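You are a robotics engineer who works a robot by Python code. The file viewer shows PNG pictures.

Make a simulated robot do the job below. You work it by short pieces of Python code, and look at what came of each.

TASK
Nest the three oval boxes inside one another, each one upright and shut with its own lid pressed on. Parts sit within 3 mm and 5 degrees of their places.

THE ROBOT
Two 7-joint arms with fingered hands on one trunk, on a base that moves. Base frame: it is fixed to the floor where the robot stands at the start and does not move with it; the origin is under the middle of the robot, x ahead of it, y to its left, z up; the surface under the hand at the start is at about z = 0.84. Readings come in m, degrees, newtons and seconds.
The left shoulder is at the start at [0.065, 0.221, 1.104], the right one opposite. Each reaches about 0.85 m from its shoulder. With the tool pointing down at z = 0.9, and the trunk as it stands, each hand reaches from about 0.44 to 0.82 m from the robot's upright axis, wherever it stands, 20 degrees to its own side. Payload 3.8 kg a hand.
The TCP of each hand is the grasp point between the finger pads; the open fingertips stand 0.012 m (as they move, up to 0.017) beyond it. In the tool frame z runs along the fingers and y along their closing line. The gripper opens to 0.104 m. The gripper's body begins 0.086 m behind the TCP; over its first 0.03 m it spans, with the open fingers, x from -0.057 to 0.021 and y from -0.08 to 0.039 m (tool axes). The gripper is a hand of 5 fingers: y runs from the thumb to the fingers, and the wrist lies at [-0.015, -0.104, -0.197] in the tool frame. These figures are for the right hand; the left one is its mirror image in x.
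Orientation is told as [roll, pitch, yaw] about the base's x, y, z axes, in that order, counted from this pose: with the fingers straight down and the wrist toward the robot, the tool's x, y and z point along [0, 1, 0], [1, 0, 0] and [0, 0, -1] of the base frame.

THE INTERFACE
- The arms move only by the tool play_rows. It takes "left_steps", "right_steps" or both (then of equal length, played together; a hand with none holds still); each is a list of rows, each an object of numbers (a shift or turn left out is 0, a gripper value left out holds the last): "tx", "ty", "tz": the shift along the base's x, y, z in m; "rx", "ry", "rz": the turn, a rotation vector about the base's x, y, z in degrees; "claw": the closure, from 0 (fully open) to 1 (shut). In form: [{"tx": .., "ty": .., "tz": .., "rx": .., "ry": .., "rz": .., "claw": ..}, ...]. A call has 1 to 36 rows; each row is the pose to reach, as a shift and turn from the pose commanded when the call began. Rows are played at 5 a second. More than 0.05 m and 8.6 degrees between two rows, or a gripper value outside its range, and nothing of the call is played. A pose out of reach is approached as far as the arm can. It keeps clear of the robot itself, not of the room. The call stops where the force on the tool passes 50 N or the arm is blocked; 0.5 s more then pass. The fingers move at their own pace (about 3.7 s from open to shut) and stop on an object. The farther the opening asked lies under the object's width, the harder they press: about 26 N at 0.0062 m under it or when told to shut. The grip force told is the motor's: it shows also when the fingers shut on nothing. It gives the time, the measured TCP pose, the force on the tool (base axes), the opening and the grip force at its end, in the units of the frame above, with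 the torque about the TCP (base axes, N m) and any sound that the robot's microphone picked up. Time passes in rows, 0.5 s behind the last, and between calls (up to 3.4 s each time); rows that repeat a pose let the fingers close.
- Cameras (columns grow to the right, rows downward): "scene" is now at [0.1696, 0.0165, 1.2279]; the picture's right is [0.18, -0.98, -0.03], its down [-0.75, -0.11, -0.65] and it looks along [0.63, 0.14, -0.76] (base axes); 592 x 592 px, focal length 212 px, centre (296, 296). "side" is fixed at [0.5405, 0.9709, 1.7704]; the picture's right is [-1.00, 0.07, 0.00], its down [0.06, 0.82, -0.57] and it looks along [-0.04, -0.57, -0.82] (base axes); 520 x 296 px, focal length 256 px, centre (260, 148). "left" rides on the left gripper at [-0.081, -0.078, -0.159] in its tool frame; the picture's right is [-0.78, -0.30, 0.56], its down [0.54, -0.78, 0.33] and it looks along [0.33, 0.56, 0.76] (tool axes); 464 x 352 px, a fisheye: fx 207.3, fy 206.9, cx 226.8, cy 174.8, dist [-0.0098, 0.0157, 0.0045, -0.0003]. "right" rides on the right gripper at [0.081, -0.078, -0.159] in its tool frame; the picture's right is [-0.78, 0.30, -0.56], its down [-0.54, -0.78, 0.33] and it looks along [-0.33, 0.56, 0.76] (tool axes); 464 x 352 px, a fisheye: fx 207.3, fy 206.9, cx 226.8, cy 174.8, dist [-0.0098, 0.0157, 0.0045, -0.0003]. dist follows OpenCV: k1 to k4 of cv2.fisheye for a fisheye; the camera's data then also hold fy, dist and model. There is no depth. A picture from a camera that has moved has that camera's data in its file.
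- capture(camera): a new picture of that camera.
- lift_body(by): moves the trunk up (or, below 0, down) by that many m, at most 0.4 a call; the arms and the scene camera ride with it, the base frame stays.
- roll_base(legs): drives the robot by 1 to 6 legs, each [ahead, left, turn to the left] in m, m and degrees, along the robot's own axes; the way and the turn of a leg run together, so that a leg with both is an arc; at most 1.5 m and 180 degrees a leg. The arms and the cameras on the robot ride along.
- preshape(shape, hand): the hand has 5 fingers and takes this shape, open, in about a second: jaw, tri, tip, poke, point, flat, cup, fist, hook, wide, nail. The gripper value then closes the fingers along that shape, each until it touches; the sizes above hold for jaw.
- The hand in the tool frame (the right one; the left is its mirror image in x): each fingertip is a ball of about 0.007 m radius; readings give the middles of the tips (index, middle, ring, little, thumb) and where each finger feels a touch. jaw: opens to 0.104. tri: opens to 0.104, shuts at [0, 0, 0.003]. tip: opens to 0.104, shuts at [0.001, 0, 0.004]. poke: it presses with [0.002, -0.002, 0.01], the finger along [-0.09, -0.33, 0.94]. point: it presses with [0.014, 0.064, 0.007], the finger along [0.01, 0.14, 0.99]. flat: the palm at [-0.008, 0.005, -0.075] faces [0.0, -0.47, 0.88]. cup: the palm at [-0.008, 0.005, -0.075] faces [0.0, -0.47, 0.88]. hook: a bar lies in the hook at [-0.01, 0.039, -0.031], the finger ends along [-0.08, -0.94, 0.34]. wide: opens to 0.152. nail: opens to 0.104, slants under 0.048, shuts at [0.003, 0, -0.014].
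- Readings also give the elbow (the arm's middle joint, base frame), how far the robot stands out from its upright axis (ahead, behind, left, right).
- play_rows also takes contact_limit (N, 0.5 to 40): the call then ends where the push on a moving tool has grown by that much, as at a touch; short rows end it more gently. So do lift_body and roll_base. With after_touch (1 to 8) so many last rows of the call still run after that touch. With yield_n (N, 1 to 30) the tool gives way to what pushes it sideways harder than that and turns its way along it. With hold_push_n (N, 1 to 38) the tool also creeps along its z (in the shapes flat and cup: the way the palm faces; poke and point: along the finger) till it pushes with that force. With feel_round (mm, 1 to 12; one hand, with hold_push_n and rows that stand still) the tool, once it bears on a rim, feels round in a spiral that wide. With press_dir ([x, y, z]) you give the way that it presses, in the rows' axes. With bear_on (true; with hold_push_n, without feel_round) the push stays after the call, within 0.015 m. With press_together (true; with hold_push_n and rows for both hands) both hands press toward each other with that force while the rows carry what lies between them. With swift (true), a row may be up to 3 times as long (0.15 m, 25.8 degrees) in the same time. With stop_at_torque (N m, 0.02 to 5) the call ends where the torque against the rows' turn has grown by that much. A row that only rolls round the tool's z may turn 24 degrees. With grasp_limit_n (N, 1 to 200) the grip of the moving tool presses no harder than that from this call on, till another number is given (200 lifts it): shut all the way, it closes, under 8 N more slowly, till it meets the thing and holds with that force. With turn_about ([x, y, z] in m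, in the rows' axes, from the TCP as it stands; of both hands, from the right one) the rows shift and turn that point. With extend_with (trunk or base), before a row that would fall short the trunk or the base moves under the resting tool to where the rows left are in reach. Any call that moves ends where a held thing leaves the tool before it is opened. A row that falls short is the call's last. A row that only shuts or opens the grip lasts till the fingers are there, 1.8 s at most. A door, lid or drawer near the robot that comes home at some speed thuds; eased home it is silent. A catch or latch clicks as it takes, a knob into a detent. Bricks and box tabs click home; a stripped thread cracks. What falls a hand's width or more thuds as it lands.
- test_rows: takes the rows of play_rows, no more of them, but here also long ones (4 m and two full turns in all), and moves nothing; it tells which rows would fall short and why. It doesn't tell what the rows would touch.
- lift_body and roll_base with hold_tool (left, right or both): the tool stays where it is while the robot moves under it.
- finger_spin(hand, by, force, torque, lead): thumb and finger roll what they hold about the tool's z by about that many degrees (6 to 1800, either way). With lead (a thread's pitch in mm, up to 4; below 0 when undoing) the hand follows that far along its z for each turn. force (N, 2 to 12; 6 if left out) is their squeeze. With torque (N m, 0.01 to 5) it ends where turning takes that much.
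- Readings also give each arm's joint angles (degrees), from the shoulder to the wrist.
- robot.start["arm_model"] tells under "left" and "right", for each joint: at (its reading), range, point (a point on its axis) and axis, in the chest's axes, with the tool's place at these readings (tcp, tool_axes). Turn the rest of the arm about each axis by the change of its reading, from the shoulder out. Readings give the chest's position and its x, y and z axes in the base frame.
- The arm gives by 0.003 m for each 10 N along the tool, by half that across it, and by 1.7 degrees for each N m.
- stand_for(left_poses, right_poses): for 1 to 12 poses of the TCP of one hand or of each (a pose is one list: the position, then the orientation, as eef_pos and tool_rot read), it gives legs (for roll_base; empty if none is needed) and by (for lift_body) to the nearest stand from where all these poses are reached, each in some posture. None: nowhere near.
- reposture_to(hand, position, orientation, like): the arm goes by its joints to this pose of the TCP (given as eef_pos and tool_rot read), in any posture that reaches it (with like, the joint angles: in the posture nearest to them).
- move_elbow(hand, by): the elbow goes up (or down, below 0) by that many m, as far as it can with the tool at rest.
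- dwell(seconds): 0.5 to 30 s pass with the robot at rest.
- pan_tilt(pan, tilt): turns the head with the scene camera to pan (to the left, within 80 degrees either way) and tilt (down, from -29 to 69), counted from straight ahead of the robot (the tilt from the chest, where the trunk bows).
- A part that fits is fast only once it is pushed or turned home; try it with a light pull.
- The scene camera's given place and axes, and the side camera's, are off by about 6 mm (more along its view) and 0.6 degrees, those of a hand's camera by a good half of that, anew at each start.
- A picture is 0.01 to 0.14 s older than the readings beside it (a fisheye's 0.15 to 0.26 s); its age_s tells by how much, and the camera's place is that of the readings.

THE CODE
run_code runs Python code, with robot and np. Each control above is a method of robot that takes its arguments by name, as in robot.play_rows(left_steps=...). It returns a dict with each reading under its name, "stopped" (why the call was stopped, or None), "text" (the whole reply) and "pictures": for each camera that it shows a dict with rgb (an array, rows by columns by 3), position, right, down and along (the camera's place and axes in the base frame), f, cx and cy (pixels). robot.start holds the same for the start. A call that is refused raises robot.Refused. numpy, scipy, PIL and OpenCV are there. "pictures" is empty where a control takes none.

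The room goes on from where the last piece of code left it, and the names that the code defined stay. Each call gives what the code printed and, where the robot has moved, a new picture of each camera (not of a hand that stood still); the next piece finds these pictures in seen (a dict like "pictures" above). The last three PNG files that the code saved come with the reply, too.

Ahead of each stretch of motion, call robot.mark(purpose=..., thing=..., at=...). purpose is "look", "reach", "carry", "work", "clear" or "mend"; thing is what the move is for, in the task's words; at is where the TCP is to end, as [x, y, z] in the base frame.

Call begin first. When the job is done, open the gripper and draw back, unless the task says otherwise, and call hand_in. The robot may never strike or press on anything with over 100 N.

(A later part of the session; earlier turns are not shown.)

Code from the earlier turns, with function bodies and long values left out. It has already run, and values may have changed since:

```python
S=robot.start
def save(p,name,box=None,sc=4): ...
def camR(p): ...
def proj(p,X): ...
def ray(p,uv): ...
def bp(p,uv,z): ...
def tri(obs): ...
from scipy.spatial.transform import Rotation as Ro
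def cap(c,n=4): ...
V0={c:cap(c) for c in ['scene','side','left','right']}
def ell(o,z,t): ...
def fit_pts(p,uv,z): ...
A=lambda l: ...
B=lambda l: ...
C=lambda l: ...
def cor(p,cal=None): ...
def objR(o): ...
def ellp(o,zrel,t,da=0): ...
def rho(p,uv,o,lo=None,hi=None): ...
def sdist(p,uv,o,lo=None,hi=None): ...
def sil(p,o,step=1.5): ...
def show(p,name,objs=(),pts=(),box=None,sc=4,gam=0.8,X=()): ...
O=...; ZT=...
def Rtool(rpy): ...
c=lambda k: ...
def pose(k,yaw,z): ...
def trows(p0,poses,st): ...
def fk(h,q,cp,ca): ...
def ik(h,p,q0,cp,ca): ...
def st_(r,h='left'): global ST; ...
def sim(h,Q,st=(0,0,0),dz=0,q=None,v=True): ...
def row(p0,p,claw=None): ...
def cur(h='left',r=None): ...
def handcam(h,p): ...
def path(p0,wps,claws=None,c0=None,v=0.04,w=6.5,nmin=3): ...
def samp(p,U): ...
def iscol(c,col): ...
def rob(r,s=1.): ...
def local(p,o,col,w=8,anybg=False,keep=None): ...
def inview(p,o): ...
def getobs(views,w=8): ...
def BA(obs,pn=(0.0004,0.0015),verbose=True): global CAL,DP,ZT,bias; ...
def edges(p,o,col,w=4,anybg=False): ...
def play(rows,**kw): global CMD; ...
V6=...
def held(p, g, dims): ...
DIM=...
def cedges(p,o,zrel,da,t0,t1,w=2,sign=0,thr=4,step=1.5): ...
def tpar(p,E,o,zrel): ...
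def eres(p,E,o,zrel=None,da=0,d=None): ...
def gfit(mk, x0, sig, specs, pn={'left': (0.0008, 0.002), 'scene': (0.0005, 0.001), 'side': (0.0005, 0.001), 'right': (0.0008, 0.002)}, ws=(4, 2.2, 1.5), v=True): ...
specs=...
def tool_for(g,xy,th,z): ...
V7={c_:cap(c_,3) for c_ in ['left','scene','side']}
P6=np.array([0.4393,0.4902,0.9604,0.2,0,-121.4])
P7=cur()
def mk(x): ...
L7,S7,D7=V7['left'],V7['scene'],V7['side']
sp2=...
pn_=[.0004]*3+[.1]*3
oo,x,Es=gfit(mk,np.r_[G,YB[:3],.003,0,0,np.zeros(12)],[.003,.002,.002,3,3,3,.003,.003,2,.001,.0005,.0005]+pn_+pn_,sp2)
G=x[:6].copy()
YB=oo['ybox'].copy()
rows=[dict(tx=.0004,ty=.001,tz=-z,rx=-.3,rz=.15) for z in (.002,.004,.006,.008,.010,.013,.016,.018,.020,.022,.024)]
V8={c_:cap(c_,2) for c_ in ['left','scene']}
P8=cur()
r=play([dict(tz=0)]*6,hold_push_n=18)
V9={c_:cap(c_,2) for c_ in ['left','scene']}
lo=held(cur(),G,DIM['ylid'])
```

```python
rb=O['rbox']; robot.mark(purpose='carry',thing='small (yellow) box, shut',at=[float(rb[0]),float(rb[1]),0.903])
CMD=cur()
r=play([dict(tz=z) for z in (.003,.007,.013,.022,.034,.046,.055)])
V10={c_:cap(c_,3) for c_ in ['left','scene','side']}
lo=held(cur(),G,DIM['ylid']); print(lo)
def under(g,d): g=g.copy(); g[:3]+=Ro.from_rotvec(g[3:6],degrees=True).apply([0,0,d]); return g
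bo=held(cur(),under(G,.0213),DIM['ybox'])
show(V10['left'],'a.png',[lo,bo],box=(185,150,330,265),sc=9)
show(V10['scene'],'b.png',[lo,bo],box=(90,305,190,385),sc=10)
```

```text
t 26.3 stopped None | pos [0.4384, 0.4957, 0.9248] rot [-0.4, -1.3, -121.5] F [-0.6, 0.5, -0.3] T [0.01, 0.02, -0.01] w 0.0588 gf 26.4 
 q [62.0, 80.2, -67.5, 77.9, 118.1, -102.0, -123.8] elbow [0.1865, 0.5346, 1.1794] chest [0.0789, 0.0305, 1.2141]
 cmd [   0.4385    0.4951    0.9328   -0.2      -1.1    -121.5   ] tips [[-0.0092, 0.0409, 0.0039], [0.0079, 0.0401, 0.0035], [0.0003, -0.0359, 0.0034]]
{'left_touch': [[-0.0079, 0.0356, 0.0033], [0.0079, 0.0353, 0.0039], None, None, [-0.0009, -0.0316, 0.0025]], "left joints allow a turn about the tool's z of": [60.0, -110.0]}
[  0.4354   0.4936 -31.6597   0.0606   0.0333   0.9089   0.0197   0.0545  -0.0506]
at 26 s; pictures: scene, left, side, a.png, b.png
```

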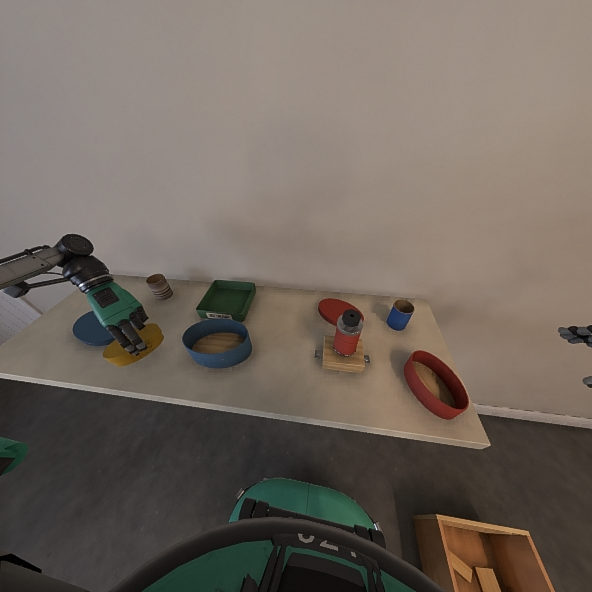

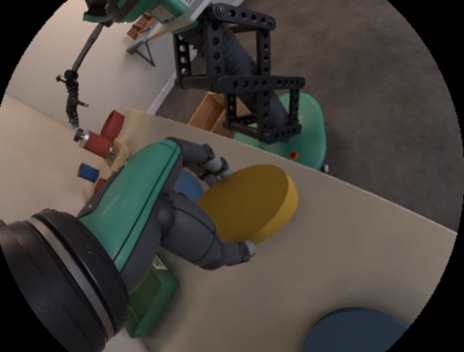

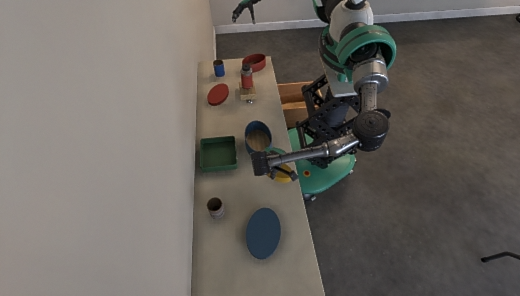

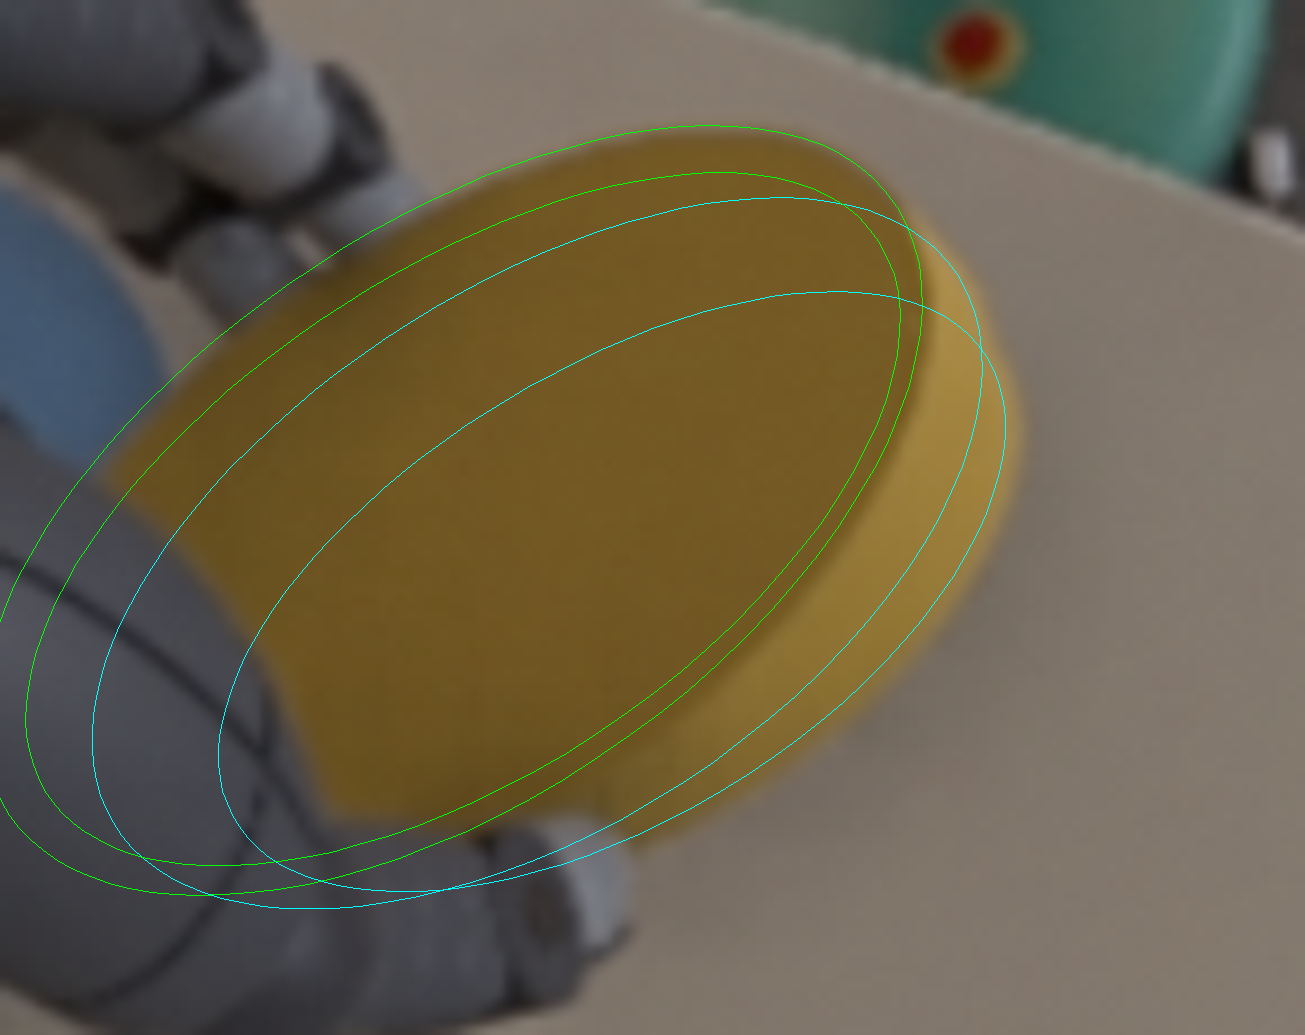

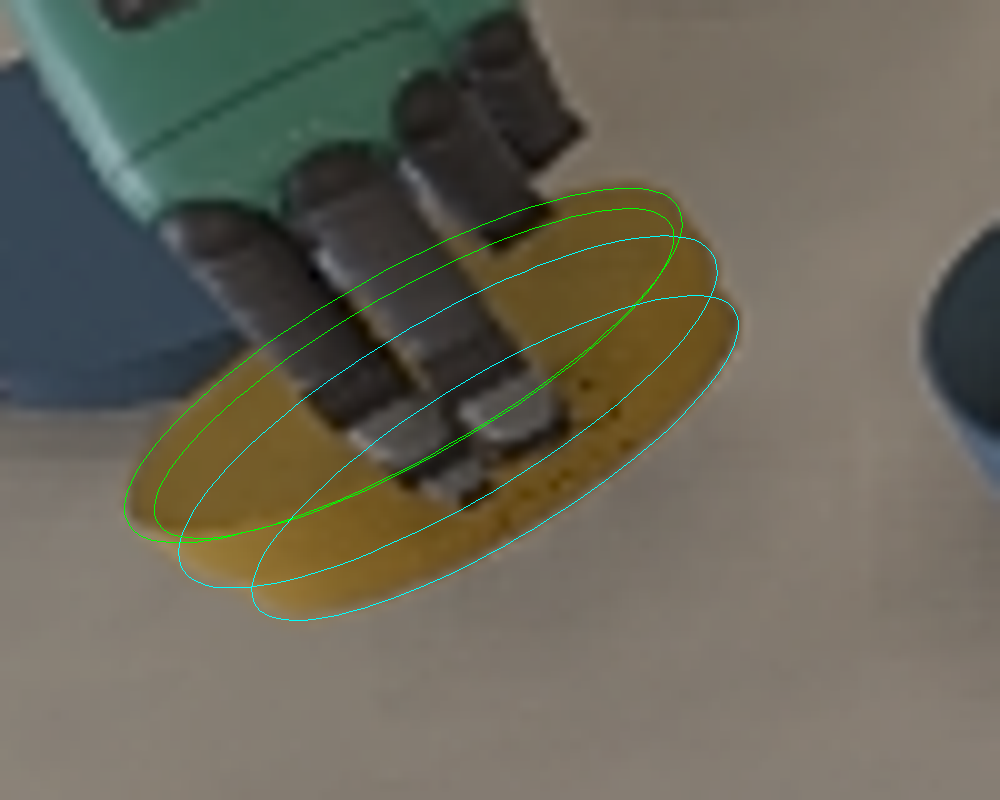

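```python
CMD=cur()
T=tool_for(G,rb[:2],rb[2],0.926); print(T)
rows,Q=path(CMD,[[.428,.45,.972,-.4,-1.3,-118],[.405,.22,.985,0,-1.3,-97],[.398,-.03,.98,.5,-1.2,-77],[.445,-.185,.962,T[3],T[4],-66.5],T],v=.04)
print(Q); t=robot.test_rows(left_steps=rows)['text']; print(t)
if t.startswith('every row'):
    r=play(rows)
    V11={c_:cap(c_,3) for c_ in ['left','scene','side','right']}; P11=cur()
    lo=held(cur(),G,DIM['ylid']); bo=held(cur(),under(G,.0213),DIM['ybox'])
    show(V11['left'],'a.png',[lo,bo,rb],box=(185,140,345,280),sc=8)
    show(V11['scene'],'b.png',[lo,bo,rb],box=(385,320,505,430),sc=9)
    show(V11['right'],'c.png',[lo,bo,rb],box=(10,200,140,320),sc=9)
```

```text
[  0.48    -0.2123   0.9419  -0.4147  -1.3729 -64.3461]
[[   0.4384    0.4957    0.9248   -0.4      -1.3    -121.5   ]
 [   0.4369    0.4911    0.9333   -0.4      -1.3    -121.1919]
 [   0.435     0.484     0.9446   -0.4      -1.3    -120.6783]
 [   0.4326    0.4739    0.9572   -0.4      -1.3    -119.903 ]
 [   0.4298    0.4603    0.9682   -0.4      -1.3    -118.824 ]
 [   0.4268    0.4425    0.9733   -0.3981   -1.3    -117.3877]
 [   0.4232    0.4179    0.9764   -0.3754   -1.3    -115.2236]
 [   0.4191    0.3858    0.9793   -0.3269   -1.3    -112.2726]
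 [   0.4149    0.3475    0.9817   -0.2561   -1.3    -108.6694]
 [   0.4108    0.3047    0.9835   -0.1699   -1.3    -104.6491]
 [   0.4073    0.2601    0.9847   -0.0783   -1.3    -100.5352]
 [   0.4049    0.2167    0.985     0.0062   -1.2999  -96.7173]
 [   0.403     0.1735    0.9848    0.1013   -1.291   -93.0721]
 [   0.4013    0.1291    0.9842    0.214    -1.2707  -89.3904]
 [   0.3999    0.0845    0.9834    0.3269   -1.2453  -85.7822]
 [   0.3988    0.0411    0.9823    0.4222   -1.2212  -82.355 ]
 [   0.3982   -0.0001    0.9811    0.484    -1.2045  -79.207 ]
 [   0.3982   -0.0382    0.9797    0.4938   -1.2012  -76.4119]
 [   0.4028   -0.0759    0.9774    0.3451   -1.2293  -73.8109]
 [   0.4119   -0.1118    0.9743    0.0911   -1.2773  -71.4323]
 [   0.423    -0.1429    0.9705   -0.1638   -1.3255  -69.3908]
 [   0.4343   -0.1674    0.9664   -0.346    -1.3599  -67.7557]
 [   0.4445   -0.1843    0.9622   -0.4146   -1.3729  -66.5494]
 [   0.4544   -0.1957    0.9572   -0.4147   -1.3729  -65.6856]
 [   0.4644   -0.2039    0.9514   -0.4147   -1.3729  -65.054 ]
 [   0.4732   -0.2092    0.946    -0.4147   -1.3729  -64.6205]
 [   0.48     -0.2123    0.9419   -0.4147   -1.3729  -64.3461]]
every row is in reach
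left fingertips at the last pose, as now bent (base frame): [[0.49, -0.251, 0.939], [0.505, -0.244, 0.939], [0.501, -0.195, 1.007], [0.511, -0.188, 1.011], [0.465, -0.179, 0.938]]
t 32.0 stopped None | pos [0.4801, -0.2114, 0.9415] rot [-0.7, -1.2, -64.0] F [0.6, 0.3, -0.7] T [-0.02, 0.02, 0.0] w 0.0588 gf 26.1 
 q [72.9, -1.0, -81.7, 86.4, 54.0, -60.9, 23.5] elbow [0.3928, 0.2178, 1.1113] chest [0.0791, 0.0303, 1.214]
 cmd [  0.48    -0.2123   0.9419  -0.4147  -1.3729 -64.3461] tips [[-0.0084, 0.0407, 0.0043], [0.0079, 0.0401, 0.0035], [0.0003, -0.0359, 0.0034]]
{'left_touch': [[-0.0081, 0.0368, 0.0043], [0.0074, 0.0357, 0.0046], None, None, [-0.0014, -0.0313, 0.0032]], "left joints allow a turn about the tool's z of": [70.0, -80.0]}
at 32 s; pictures: scene, left, side, a.png, b.png, c.png
```

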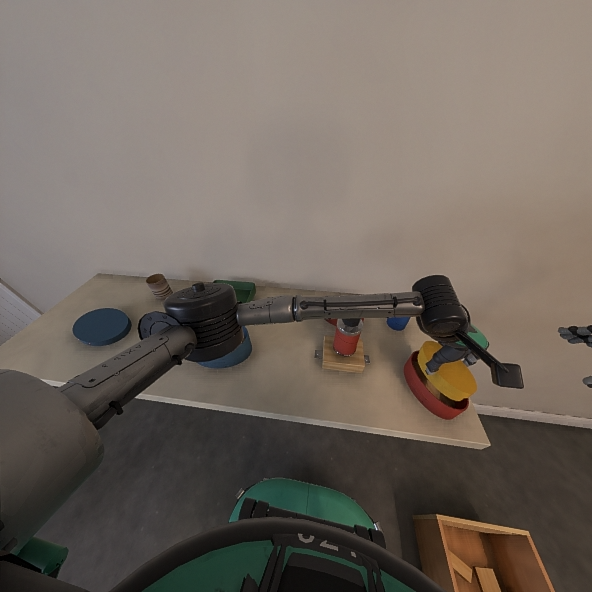

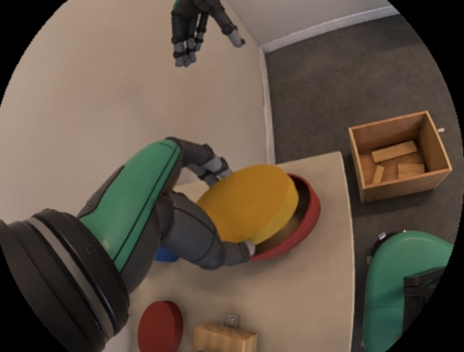

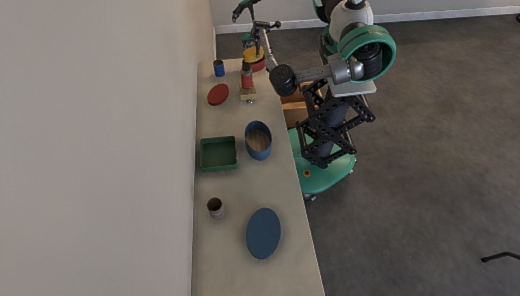

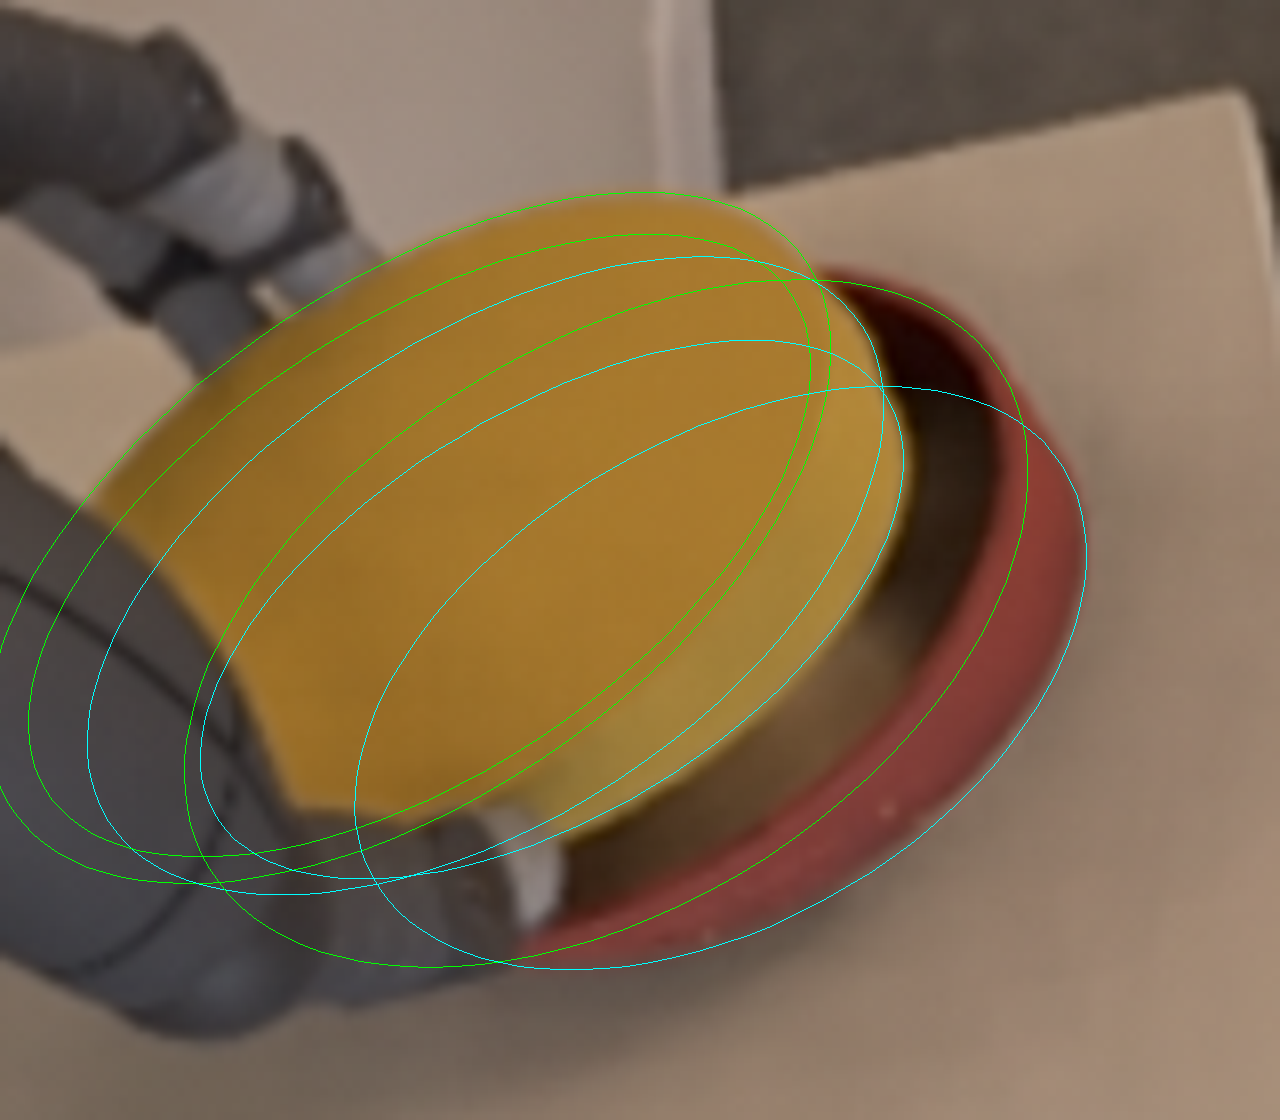

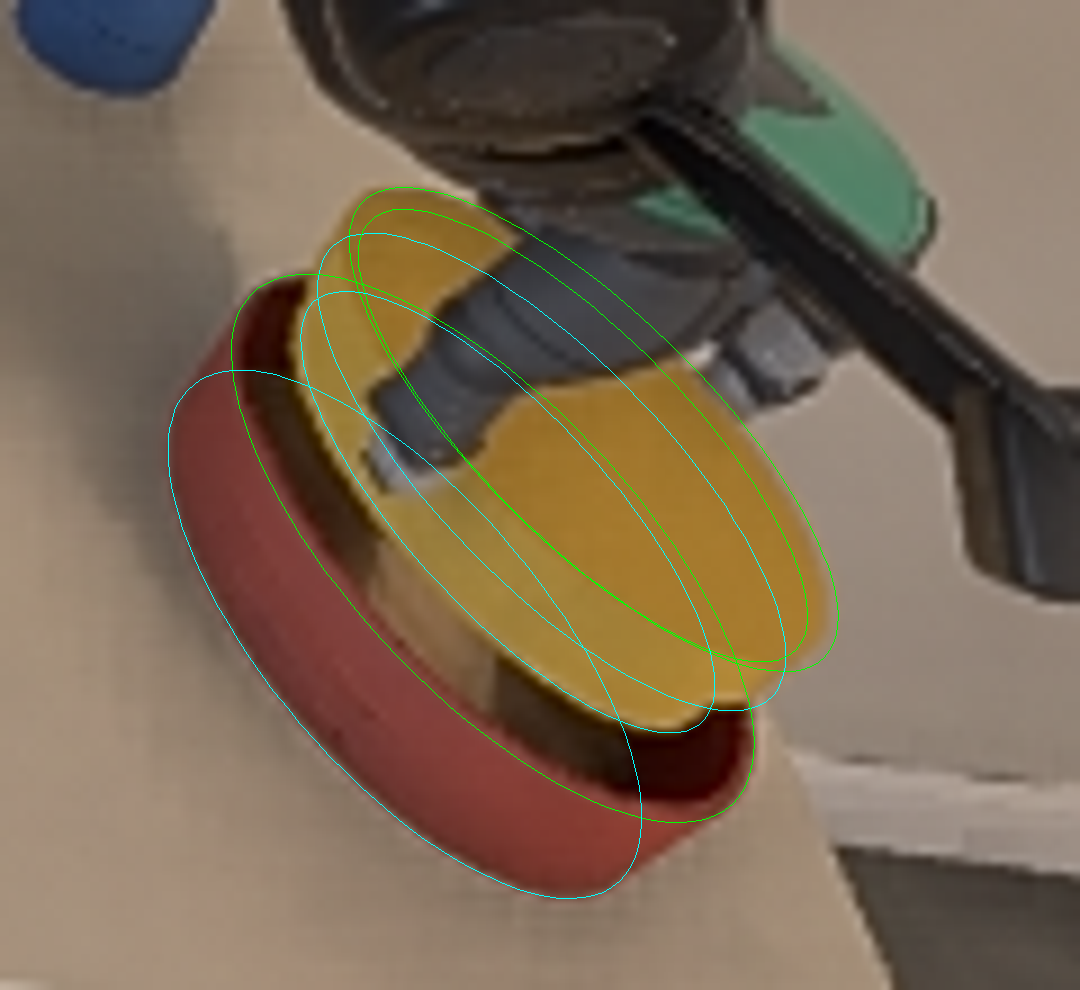

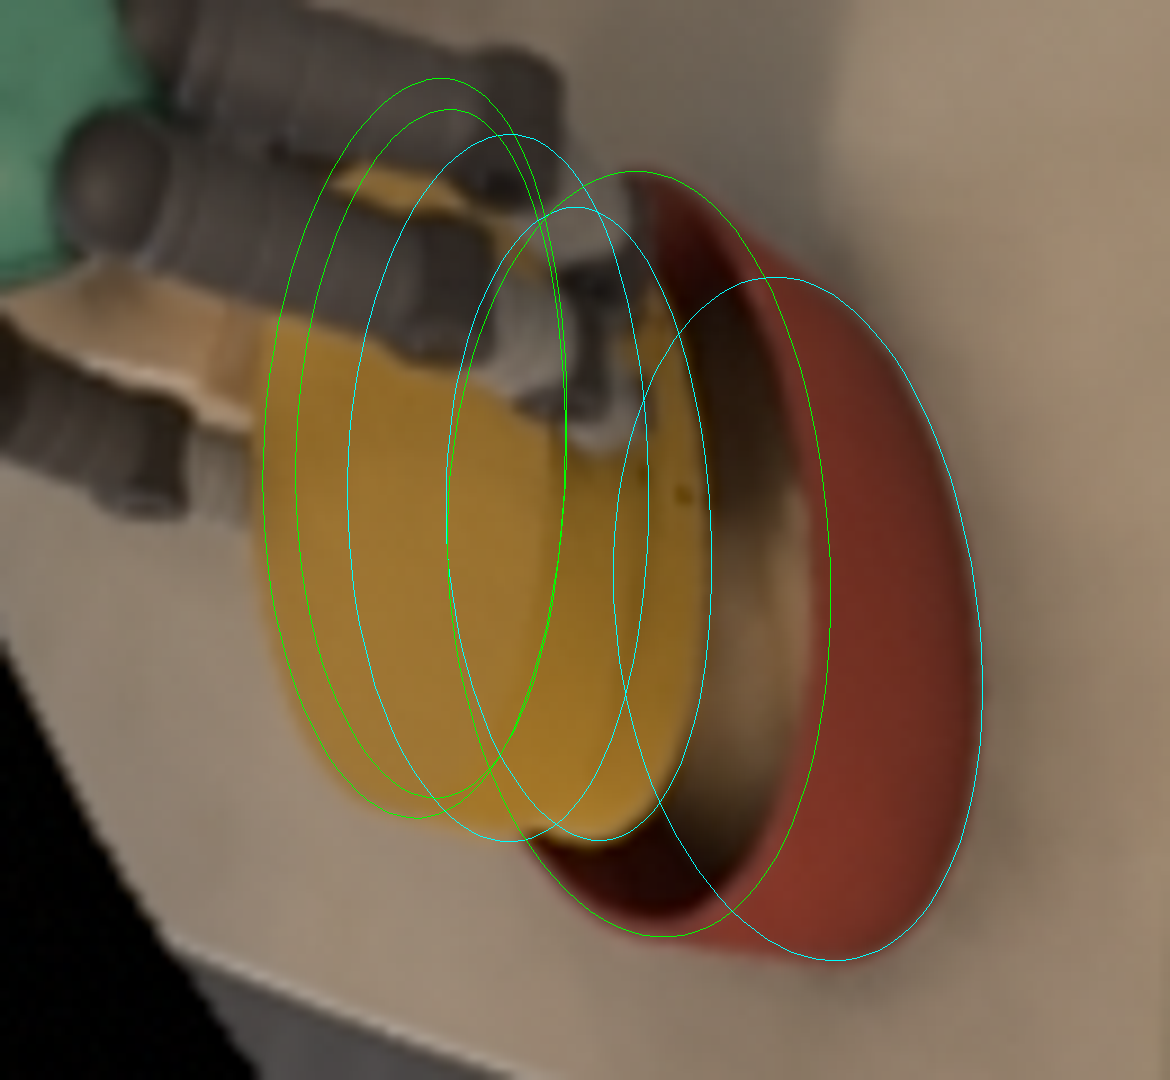

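```python
DIM['ylid']=(.0602,.0334,.0197); DIM['ybox']=(.0566,.0297,.037)
def mk(x):
    return {'ylid':held(P11,x[:6],DIM['ylid']),'ybox':held(P11,under(x[:6],x[10]),DIM['ybox']),'rbox':np.r_[x[6:9],DIM['rbox'][:2],ZT,DIM['rbox'][2]],'wall':x[9]}
l,s,g=V11['left'],V11['scene'],V11['right']
sp=[(l,'ylid','silany',200,260,0),(l,'ylid','silany',295,312,0),(l,'ybox','bot',100,185,-1),(l,'rbox','sil',80,215,0),(l,'rbox','in',160,215,1),
(s,'ybox','bot',130,190,-1),(s,'ybox','bot',30,85,-1),(s,'ylid','silany',190,260,0),(s,'ylid','silany',-30,10,0),(s,'rbox','sil',0,200,0),(s,'rbox','in',130,200,1),
(g,'ybox','bot',175,270,-1),(g,'ylid','silany',100,175,0),(g,'ylid','top',215,250,-1),(g,'rbox','sil',160,375,0),(g,'rbox','in',160,210,1)]
oo,x,Es=gfit(mk,np.r_[G,rb[:3],.003,.0213],[.002,.002,.002,2,2,2,.003,.003,2,.001,.001],sp); print(oo)
```

```text
[('left', 'ylid', 'silany', 34, 0.03, 0.14), ('left', 'ylid', 'silany', 6, 0.06, 0.03), ('left', 'ybox', 'bot', 41, 0.08, 0.14), ('left', 'rbox', 'sil', 78, -0.03, 0.18), ('left', 'rbox', 'in', 20, 0.1, 0.36), ('scene', 'ybox', 'bot', 15, -0.13, 0.1), ('scene', 'ybox', 'bot', 14, -0.01, 0.1), ('scene', 'ylid', 'silany', 20, -0.09, 0.1), ('scene', 'ylid', 'silany', 7, 0.19, 0.13), ('scene', 'rbox', 'sil', 70, 0.02, 0.1), ('scene', 'rbox', 'in', 20, 0.04, 0.23), ('right', 'ybox', 'bot', 32, 0.04, 0.14), ('right', 'ylid', 'silany', 25, -0.08, 0.11), ('right', 'ylid', 'top', 10, -0.16, 0.27), ('right', 'rbox', 'sil', 83, 0.06, 0.12), ('right', 'rbox', 'in', 15, -0.14, 0.39)]
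x [-0.0011  0.0018  0.0161  0.9256 -0.7491  0.3697  0.4802 -0.2166 25.781   0.0031  0.0224] 
sd [0.0005 0.0006 0.0004 0.5261 0.5246 0.4233 0.0005 0.0005 0.3288 0.0002 0.0004]
cam [[-0.      0.0007  0.0003  0.0005 -0.0006 -0.0002]
 [ 0.0002  0.0001 -0.0002  0.0002 -0.0004 -0.    ]
 [ 0.0003  0.0002  0.0005 -0.0007 -0.0005  0.0004]]
{'ylid': array([ 0.4799, -0.2139, 25.6094,  0.0602,  0.0334,  0.9254,  0.0197, -0.8781,  1.1806]), 'ybox': array([ 0.4794, -0.2142, 25.6094,  0.0566,  0.0297,  0.903 ,  0.037 , -0.8781,  1.1806]), 'rbox': array([ 0.4802, -0.2166, 25.781 ,  0.0707,  0.0432,  0.8404,  0.0504]), 'wall': np.float64(0.0031308701053856885)}
at 32 s; pictures: none, as the robot has not moved
```

```python
G=x[:6].copy(); G[3:5]=[1.0,-0.5]; RB=oo['rbox'].copy()
T=tool_for(G,RB[:2],RB[2],0.9045-G[2]); print(T)
rows,Q=path(cur(),[np.r_[T[:2],T[2]+.022,T[3:]],T],v=.009); r=play(rows)
V12={c_:cap(c_,3) for c_ in ['left','scene','right']}; P12=cur()
lo=held(cur(),G,DIM['ylid']); print(lo)
show(V12['left'],'a.png',[lo,RB],box=(185,140,345,280),sc=8)
show(V12['scene'],'b.png',[lo,RB],box=(385,320,505,430),sc=9)
show(V12['right'],'c.png',[lo,RB],box=(10,200,140,320),sc=9)
```

```text
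[  0.4801  -0.2143   0.9045   0.4968  -1.0016 -63.8536]
t 33.3 stopped None | pos [0.4794, -0.2146, 0.9047] rot [0.6, -1.0, -64.0] F [0.1, -0.3, 0.4] T [0.06, 0.01, 0.03] w 0.0581 gf 26.0 
 q [70.0, -1.9, -84.6, 84.2, 50.0, -58.1, 23.9] elbow [0.3815, 0.2129, 1.0906] chest [0.0789, 0.0303, 1.2141]
 cmd [  0.4801  -0.2152   0.9049   0.7809  -1.1672 -64.2032] tips [[-0.0084, 0.0407, 0.0043], [0.0094, 0.0396, 0.0029], [0.0003, -0.0359, 0.0034]]
{'left_touch': [[-0.0087, 0.0362, 0.0041], [0.0089, 0.035, 0.0022], None, None, [0.0003, -0.0312, 0.004]], "left joints allow a turn about the tool's z of": [70.0, -70.0]}
[ 0.4795 -0.2169 25.6364  0.0602  0.0334  0.8886  0.0197  0.0467 -0.092 ]
at 33 s; pictures: scene, left, side, a.png, b.png, c.png
```

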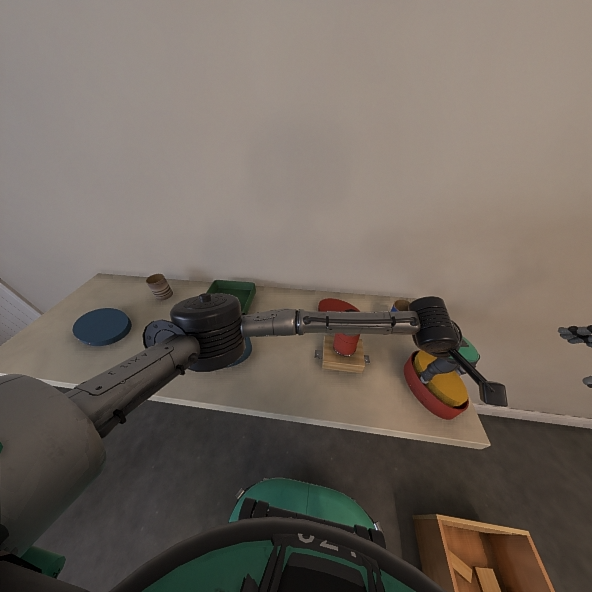

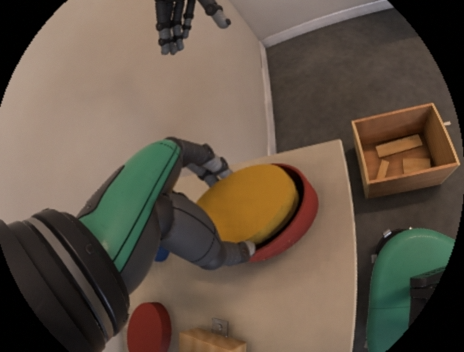

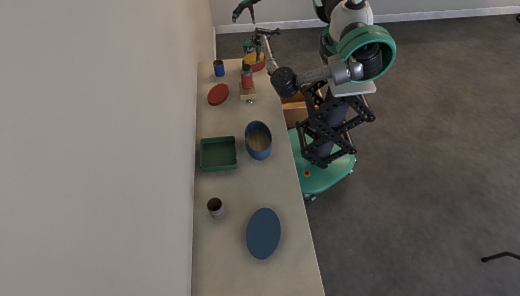

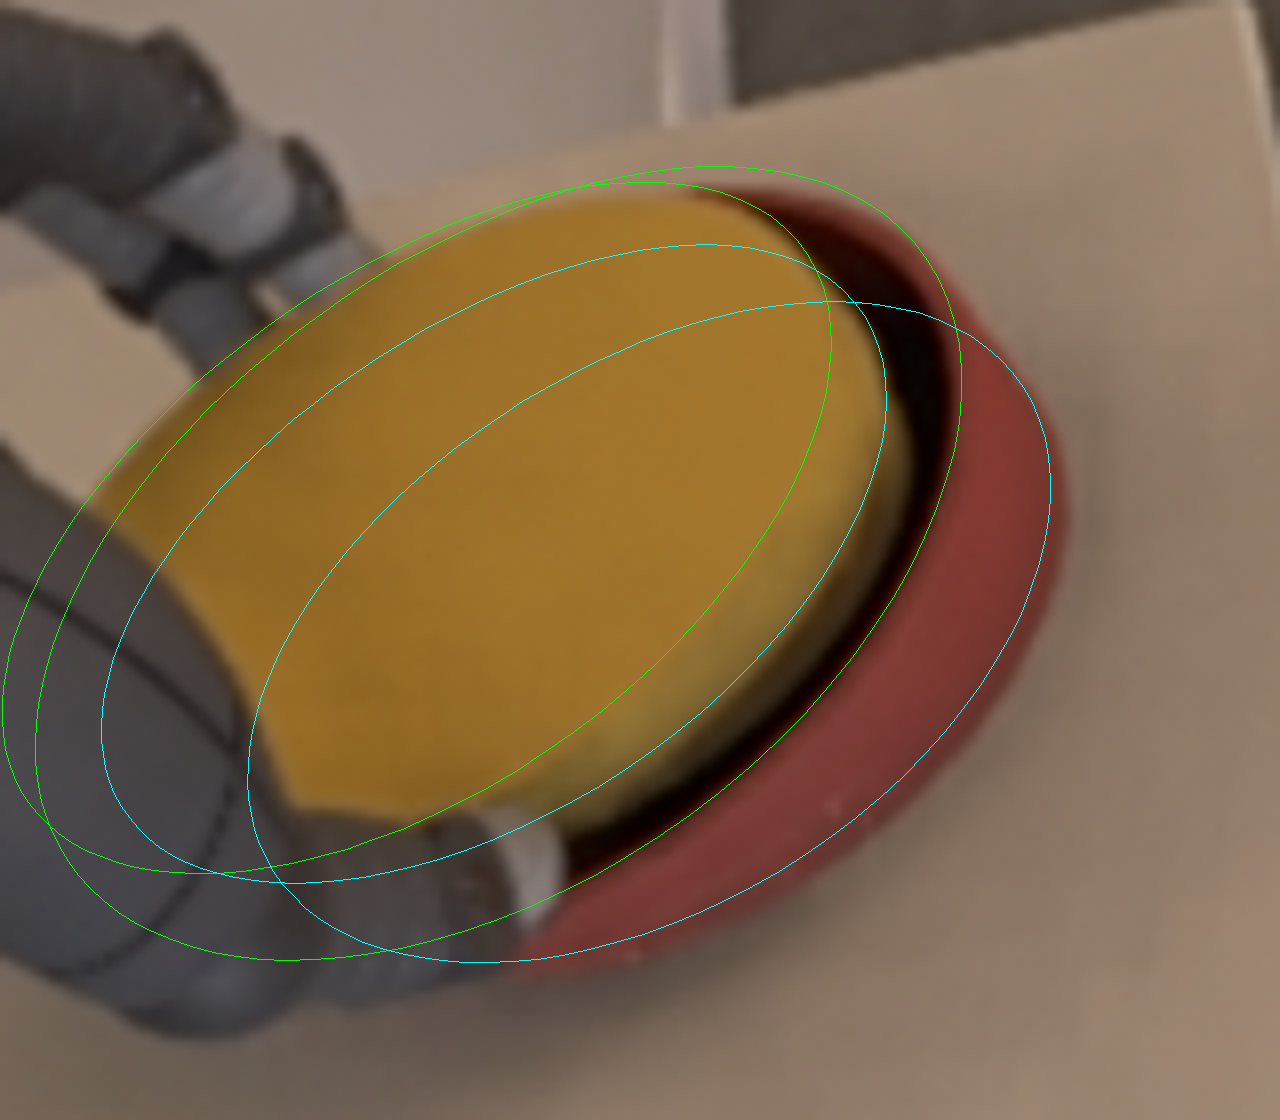

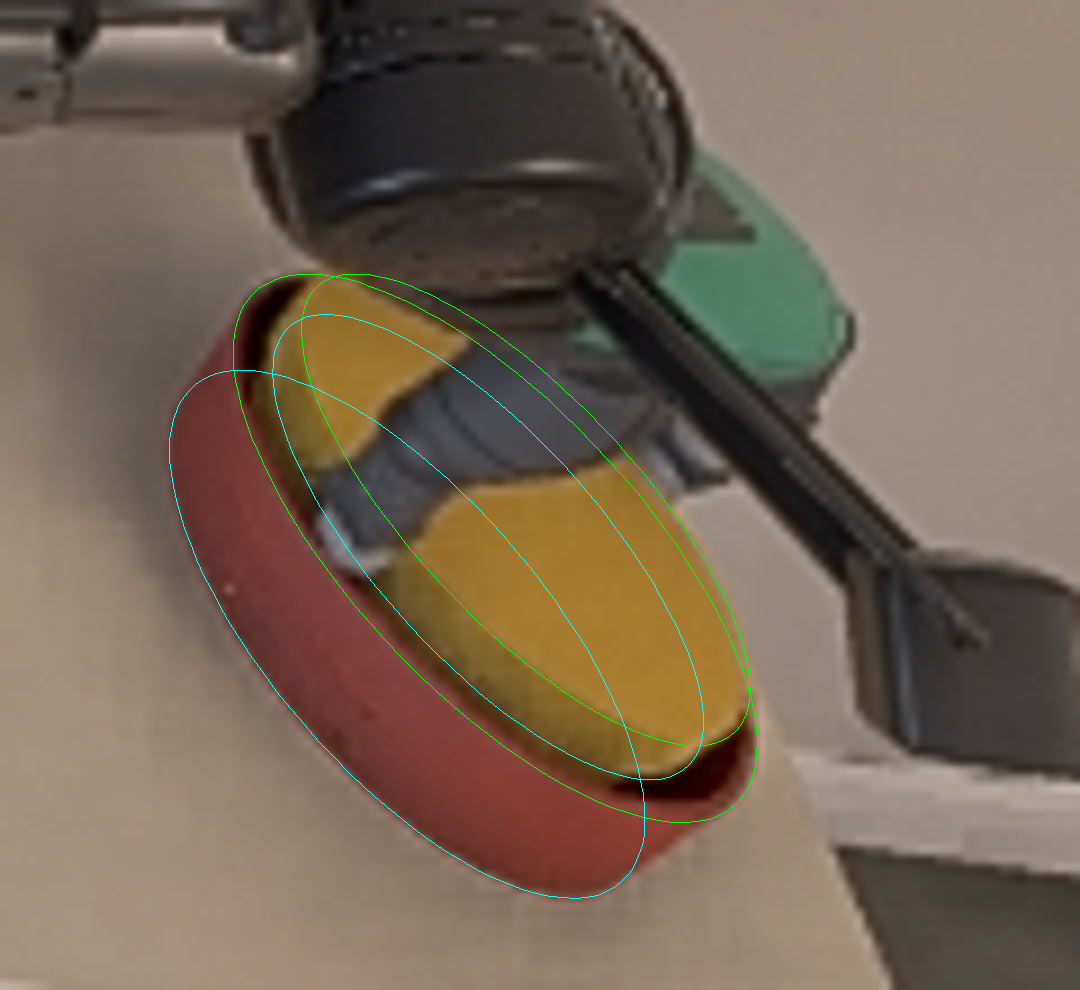

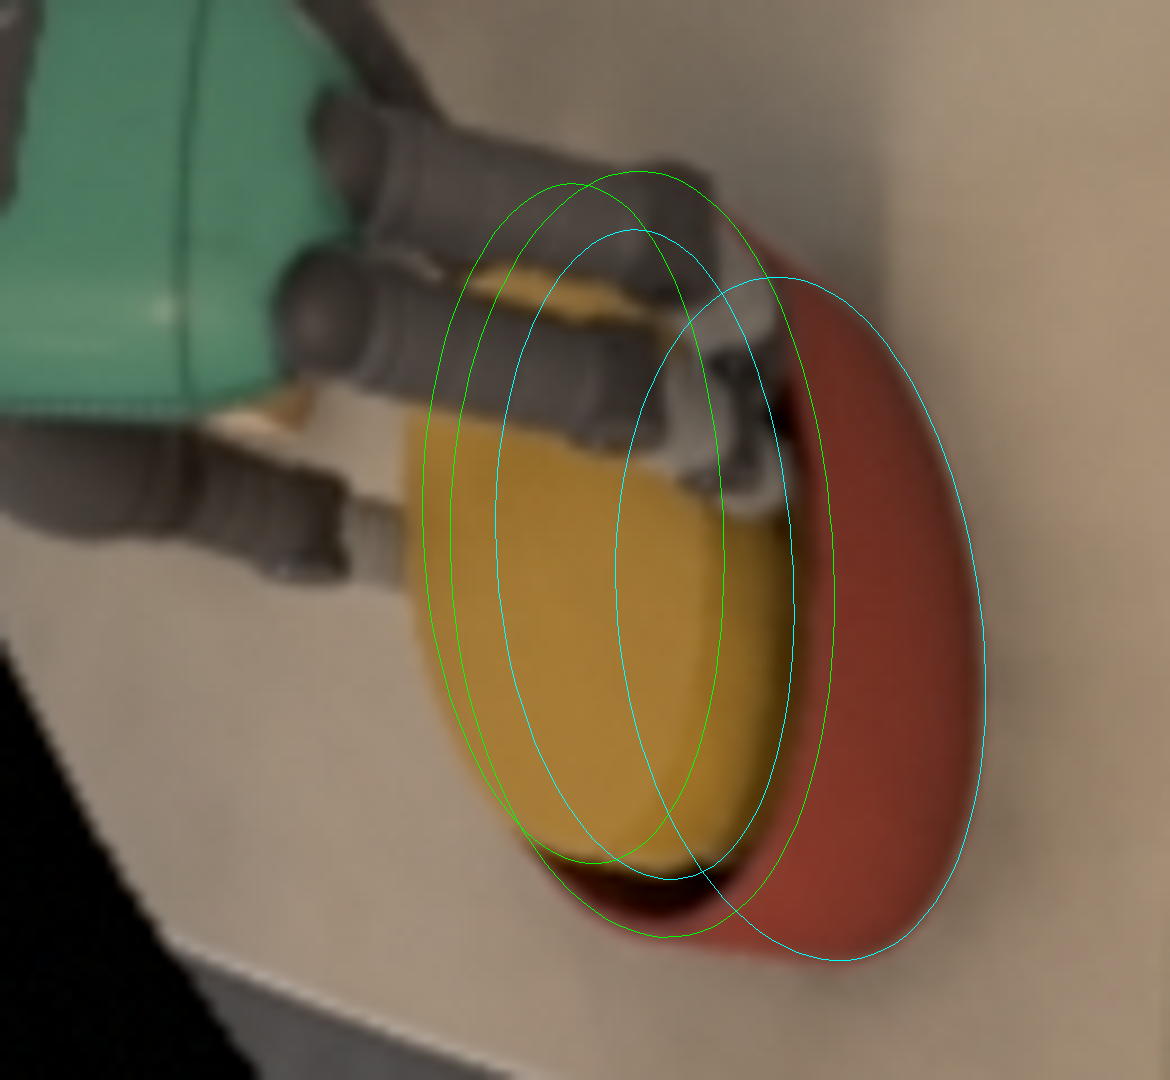

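```python
PN={'left':(.0015,.003),'scene':(.0005,.001),'side':(.0005,.001),'right':(.0008,.002)}
def mk(x):
    return {'ylid':held(P12,x[:6],DIM['ylid']),'ybox':held(P12,under(x[:6],.0222),DIM['ybox']),'rbox':np.r_[x[6:9],DIM['rbox'][:2],ZT,DIM['rbox'][2]],'wall':.003}
l,s,g=V12['left'],V12['scene'],V12['right']
sp=[(l,'ylid','silany',225,260,0),(l,'ylid','silany',295,312,0),(l,'ylid','top',200,215,-1),(l,'ybox','bot',130,185,-1),(l,'rbox','sil',80,215,0),(l,'rbox','in',105,210,1),
(s,'ylid','bot',140,190,-1),(s,'ylid','silany',215,260,0),(s,'rbox','sil',0,200,0),(s,'rbox','in',130,200,1),(s,'rbox','in',10,60,1),
(g,'ylid','bot',175,205,-1),(g,'ylid','silany',90,150,0),(g,'ylid','top',215,250,-1),(g,'rbox','sil',160,365,0),(g,'rbox','in',160,240,1)]
oo,x,Es=gfit(mk,np.r_[G,RB[:3]],[.002,.002,.002,1,1,1,.0005,.0005,.4],sp,pn=PN); print(oo)
print(l['position'],handcam('left',P12)['position'],l['along'],handcam('left',P12)['along'])
```

```text
[('left', 'ylid', 'silany', 23, 0.04, 0.07), ('left', 'ylid', 'silany', 6, -0.08, 0.04), ('left', 'ylid', 'top', 5, 0.12, 0.21), ('left', 'ybox', 'bot', 24, -0.2, 0.22), ('left', 'rbox', 'sil', 91, 0.09, 0.16), ('left', 'rbox', 'in', 63, -0.07, 0.12), ('scene', 'ylid', 'bot', 12, 0.6, 0.19), ('scene', 'ylid', 'silany', 17, -0.35, 0.32), ('scene', 'rbox', 'sil', 70, -0.14, 0.15), ('scene', 'rbox', 'in', 20, -0.08, 0.32), ('scene', 'rbox', 'in', 11, 0.76, 0.35), ('right', 'ylid', 'bot', 6, -0.11, 0.11), ('right', 'ylid', 'silany', 24, 0.21, 0.42), ('right', 'ylid', 'top', 15, -0.03, 0.15), ('right', 'rbox', 'sil', 70, 0.11, 0.11), ('right', 'rbox', 'in', 27, -0.14, 0.22)]
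x [ 0.      0.0011  0.0136 -0.0963 -0.02   -0.501   0.48   -0.2163 25.4295] 
sd [0.0004 0.0006 0.0004 0.571  0.5342 0.5461 0.0004 0.0004 0.2524]
cam [[-0.0001 -0.001   0.0024 -0.003   0.0035  0.0001]
 [ 0.0001 -0.0001 -0.0002  0.0001 -0.0005  0.0001]
 [-0.      0.0003  0.0007 -0.0005 -0.0002  0.0001]]
{'ylid': array([ 0.4801, -0.2157, 26.5055,  0.0602,  0.0334,  0.8911,  0.0197, -0.731 , -1.0023]), 'ybox': array([ 0.4805, -0.216 , 26.5055,  0.0566,  0.0297,  0.8689,  0.037 , -0.731 , -1.0023]), 'rbox': array([ 0.48  , -0.2163, 25.4295,  0.0707,  0.0432,  0.8404,  0.0504]), 'wall': 0.003}
[ 0.37   -0.1755  1.0613] [ 0.3699 -0.1783  1.062 ] [ 0.5581 -0.3594 -0.7479] [ 0.5579 -0.3608 -0.7474]
at 33 s; pictures: none, as the robot has not moved
```

```python
robot.mark(purpose='clear',thing='small (yellow) box, in the middle (red) box',at=[0.4795,-0.2146,0.902])
r=play([dict(tz=-.0015,rz=-.3),dict(tz=-.0025,rz=-.5),dict(tz=-.0025,rz=-.5,claw=.42),dict(tz=-.0025,rz=-.5,claw=.34),dict(tz=-.0025,rz=-.5,claw=.27)])
V13={c_:cap(c_,3) for c_ in ['left','scene','right']}; P13=cur()
yl=np.r_[RB[:3],DIM['ylid'][:2],ZT+.004+.0218,.0197]
show(V13['left'],'a.png',[yl,RB],box=(185,140,345,280),sc=8)
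show(V13['scene'],'b.png',[yl,RB],box=(385,320,505,430),sc=9)
show(V13['right'],'c.png',[yl,RB],box=(10,200,140,320),sc=9)
for p,P_ in ((V0['left'],cur('left',S)),(V6['left'],P6),(V7['left'],P7),(V8['left'],P8),(V11['left'],P11),(V12['left'],P12),(V13['left'],P13)):
    R=Rtool(P_[3:]); print((p['position']-P_[:3])@R,p['along']@R,p['right']@R)
```

```text
t 35.2 stopped None | pos [0.4822, -0.2142, 0.9013] rot [0.7, -0.8, -64.4] F [0.7, 0.4, 0.7] T [0.0, 0.01, -0.03] w 0.0746 gf 0.0 
 q [69.9, -2.0, -84.7, 83.7, 50.3, -57.6, 23.0] elbow [0.3845, 0.2137, 1.0941] chest [0.0789, 0.0303, 1.214]
 cmd [  0.4801  -0.2152   0.9024   0.7809  -1.1672 -64.7032] tips [[-0.0085, 0.0456, 0.0041], [0.009, 0.0451, 0.004], [-0.0002, -0.0458, 0.0027]]
{'left_mean force': [-0.13, -0.38, 2.16], 'right_mean force': [-0.15, 0.03, 0.03], "left joints allow a turn about the tool's z of": [70.0, -70.0]}
[-0.0809 -0.0779 -0.1596] [0.3353 0.5557 0.7608] [-0.7756 -0.2955  0.5577]
[-0.0824 -0.0783 -0.1585] [0.3327 0.5555 0.7621] [-0.7763 -0.2973  0.5557]
[-0.0823 -0.0793 -0.1598] [0.3344 0.5542 0.7623] [-0.7754 -0.2977  0.5566]
[-0.081  -0.0798 -0.1602] [0.3334 0.5571 0.7606] [-0.7772 -0.2942  0.5562]
[-0.0805 -0.0785 -0.1585] [0.3334 0.5561 0.7613] [-0.775  -0.2982  0.5572]
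[-0.0795 -0.0804 -0.1589] [0.3361 0.5545 0.7613] [-0.774  -0.2978  0.5586]
[-0.0817 -0.0806 -0.1603] [0.3324 0.5576 0.7607] [-0.7762 -0.2965  0.5565]
at 35 s; pictures: scene, left, side, a.png, b.png, c.png
```

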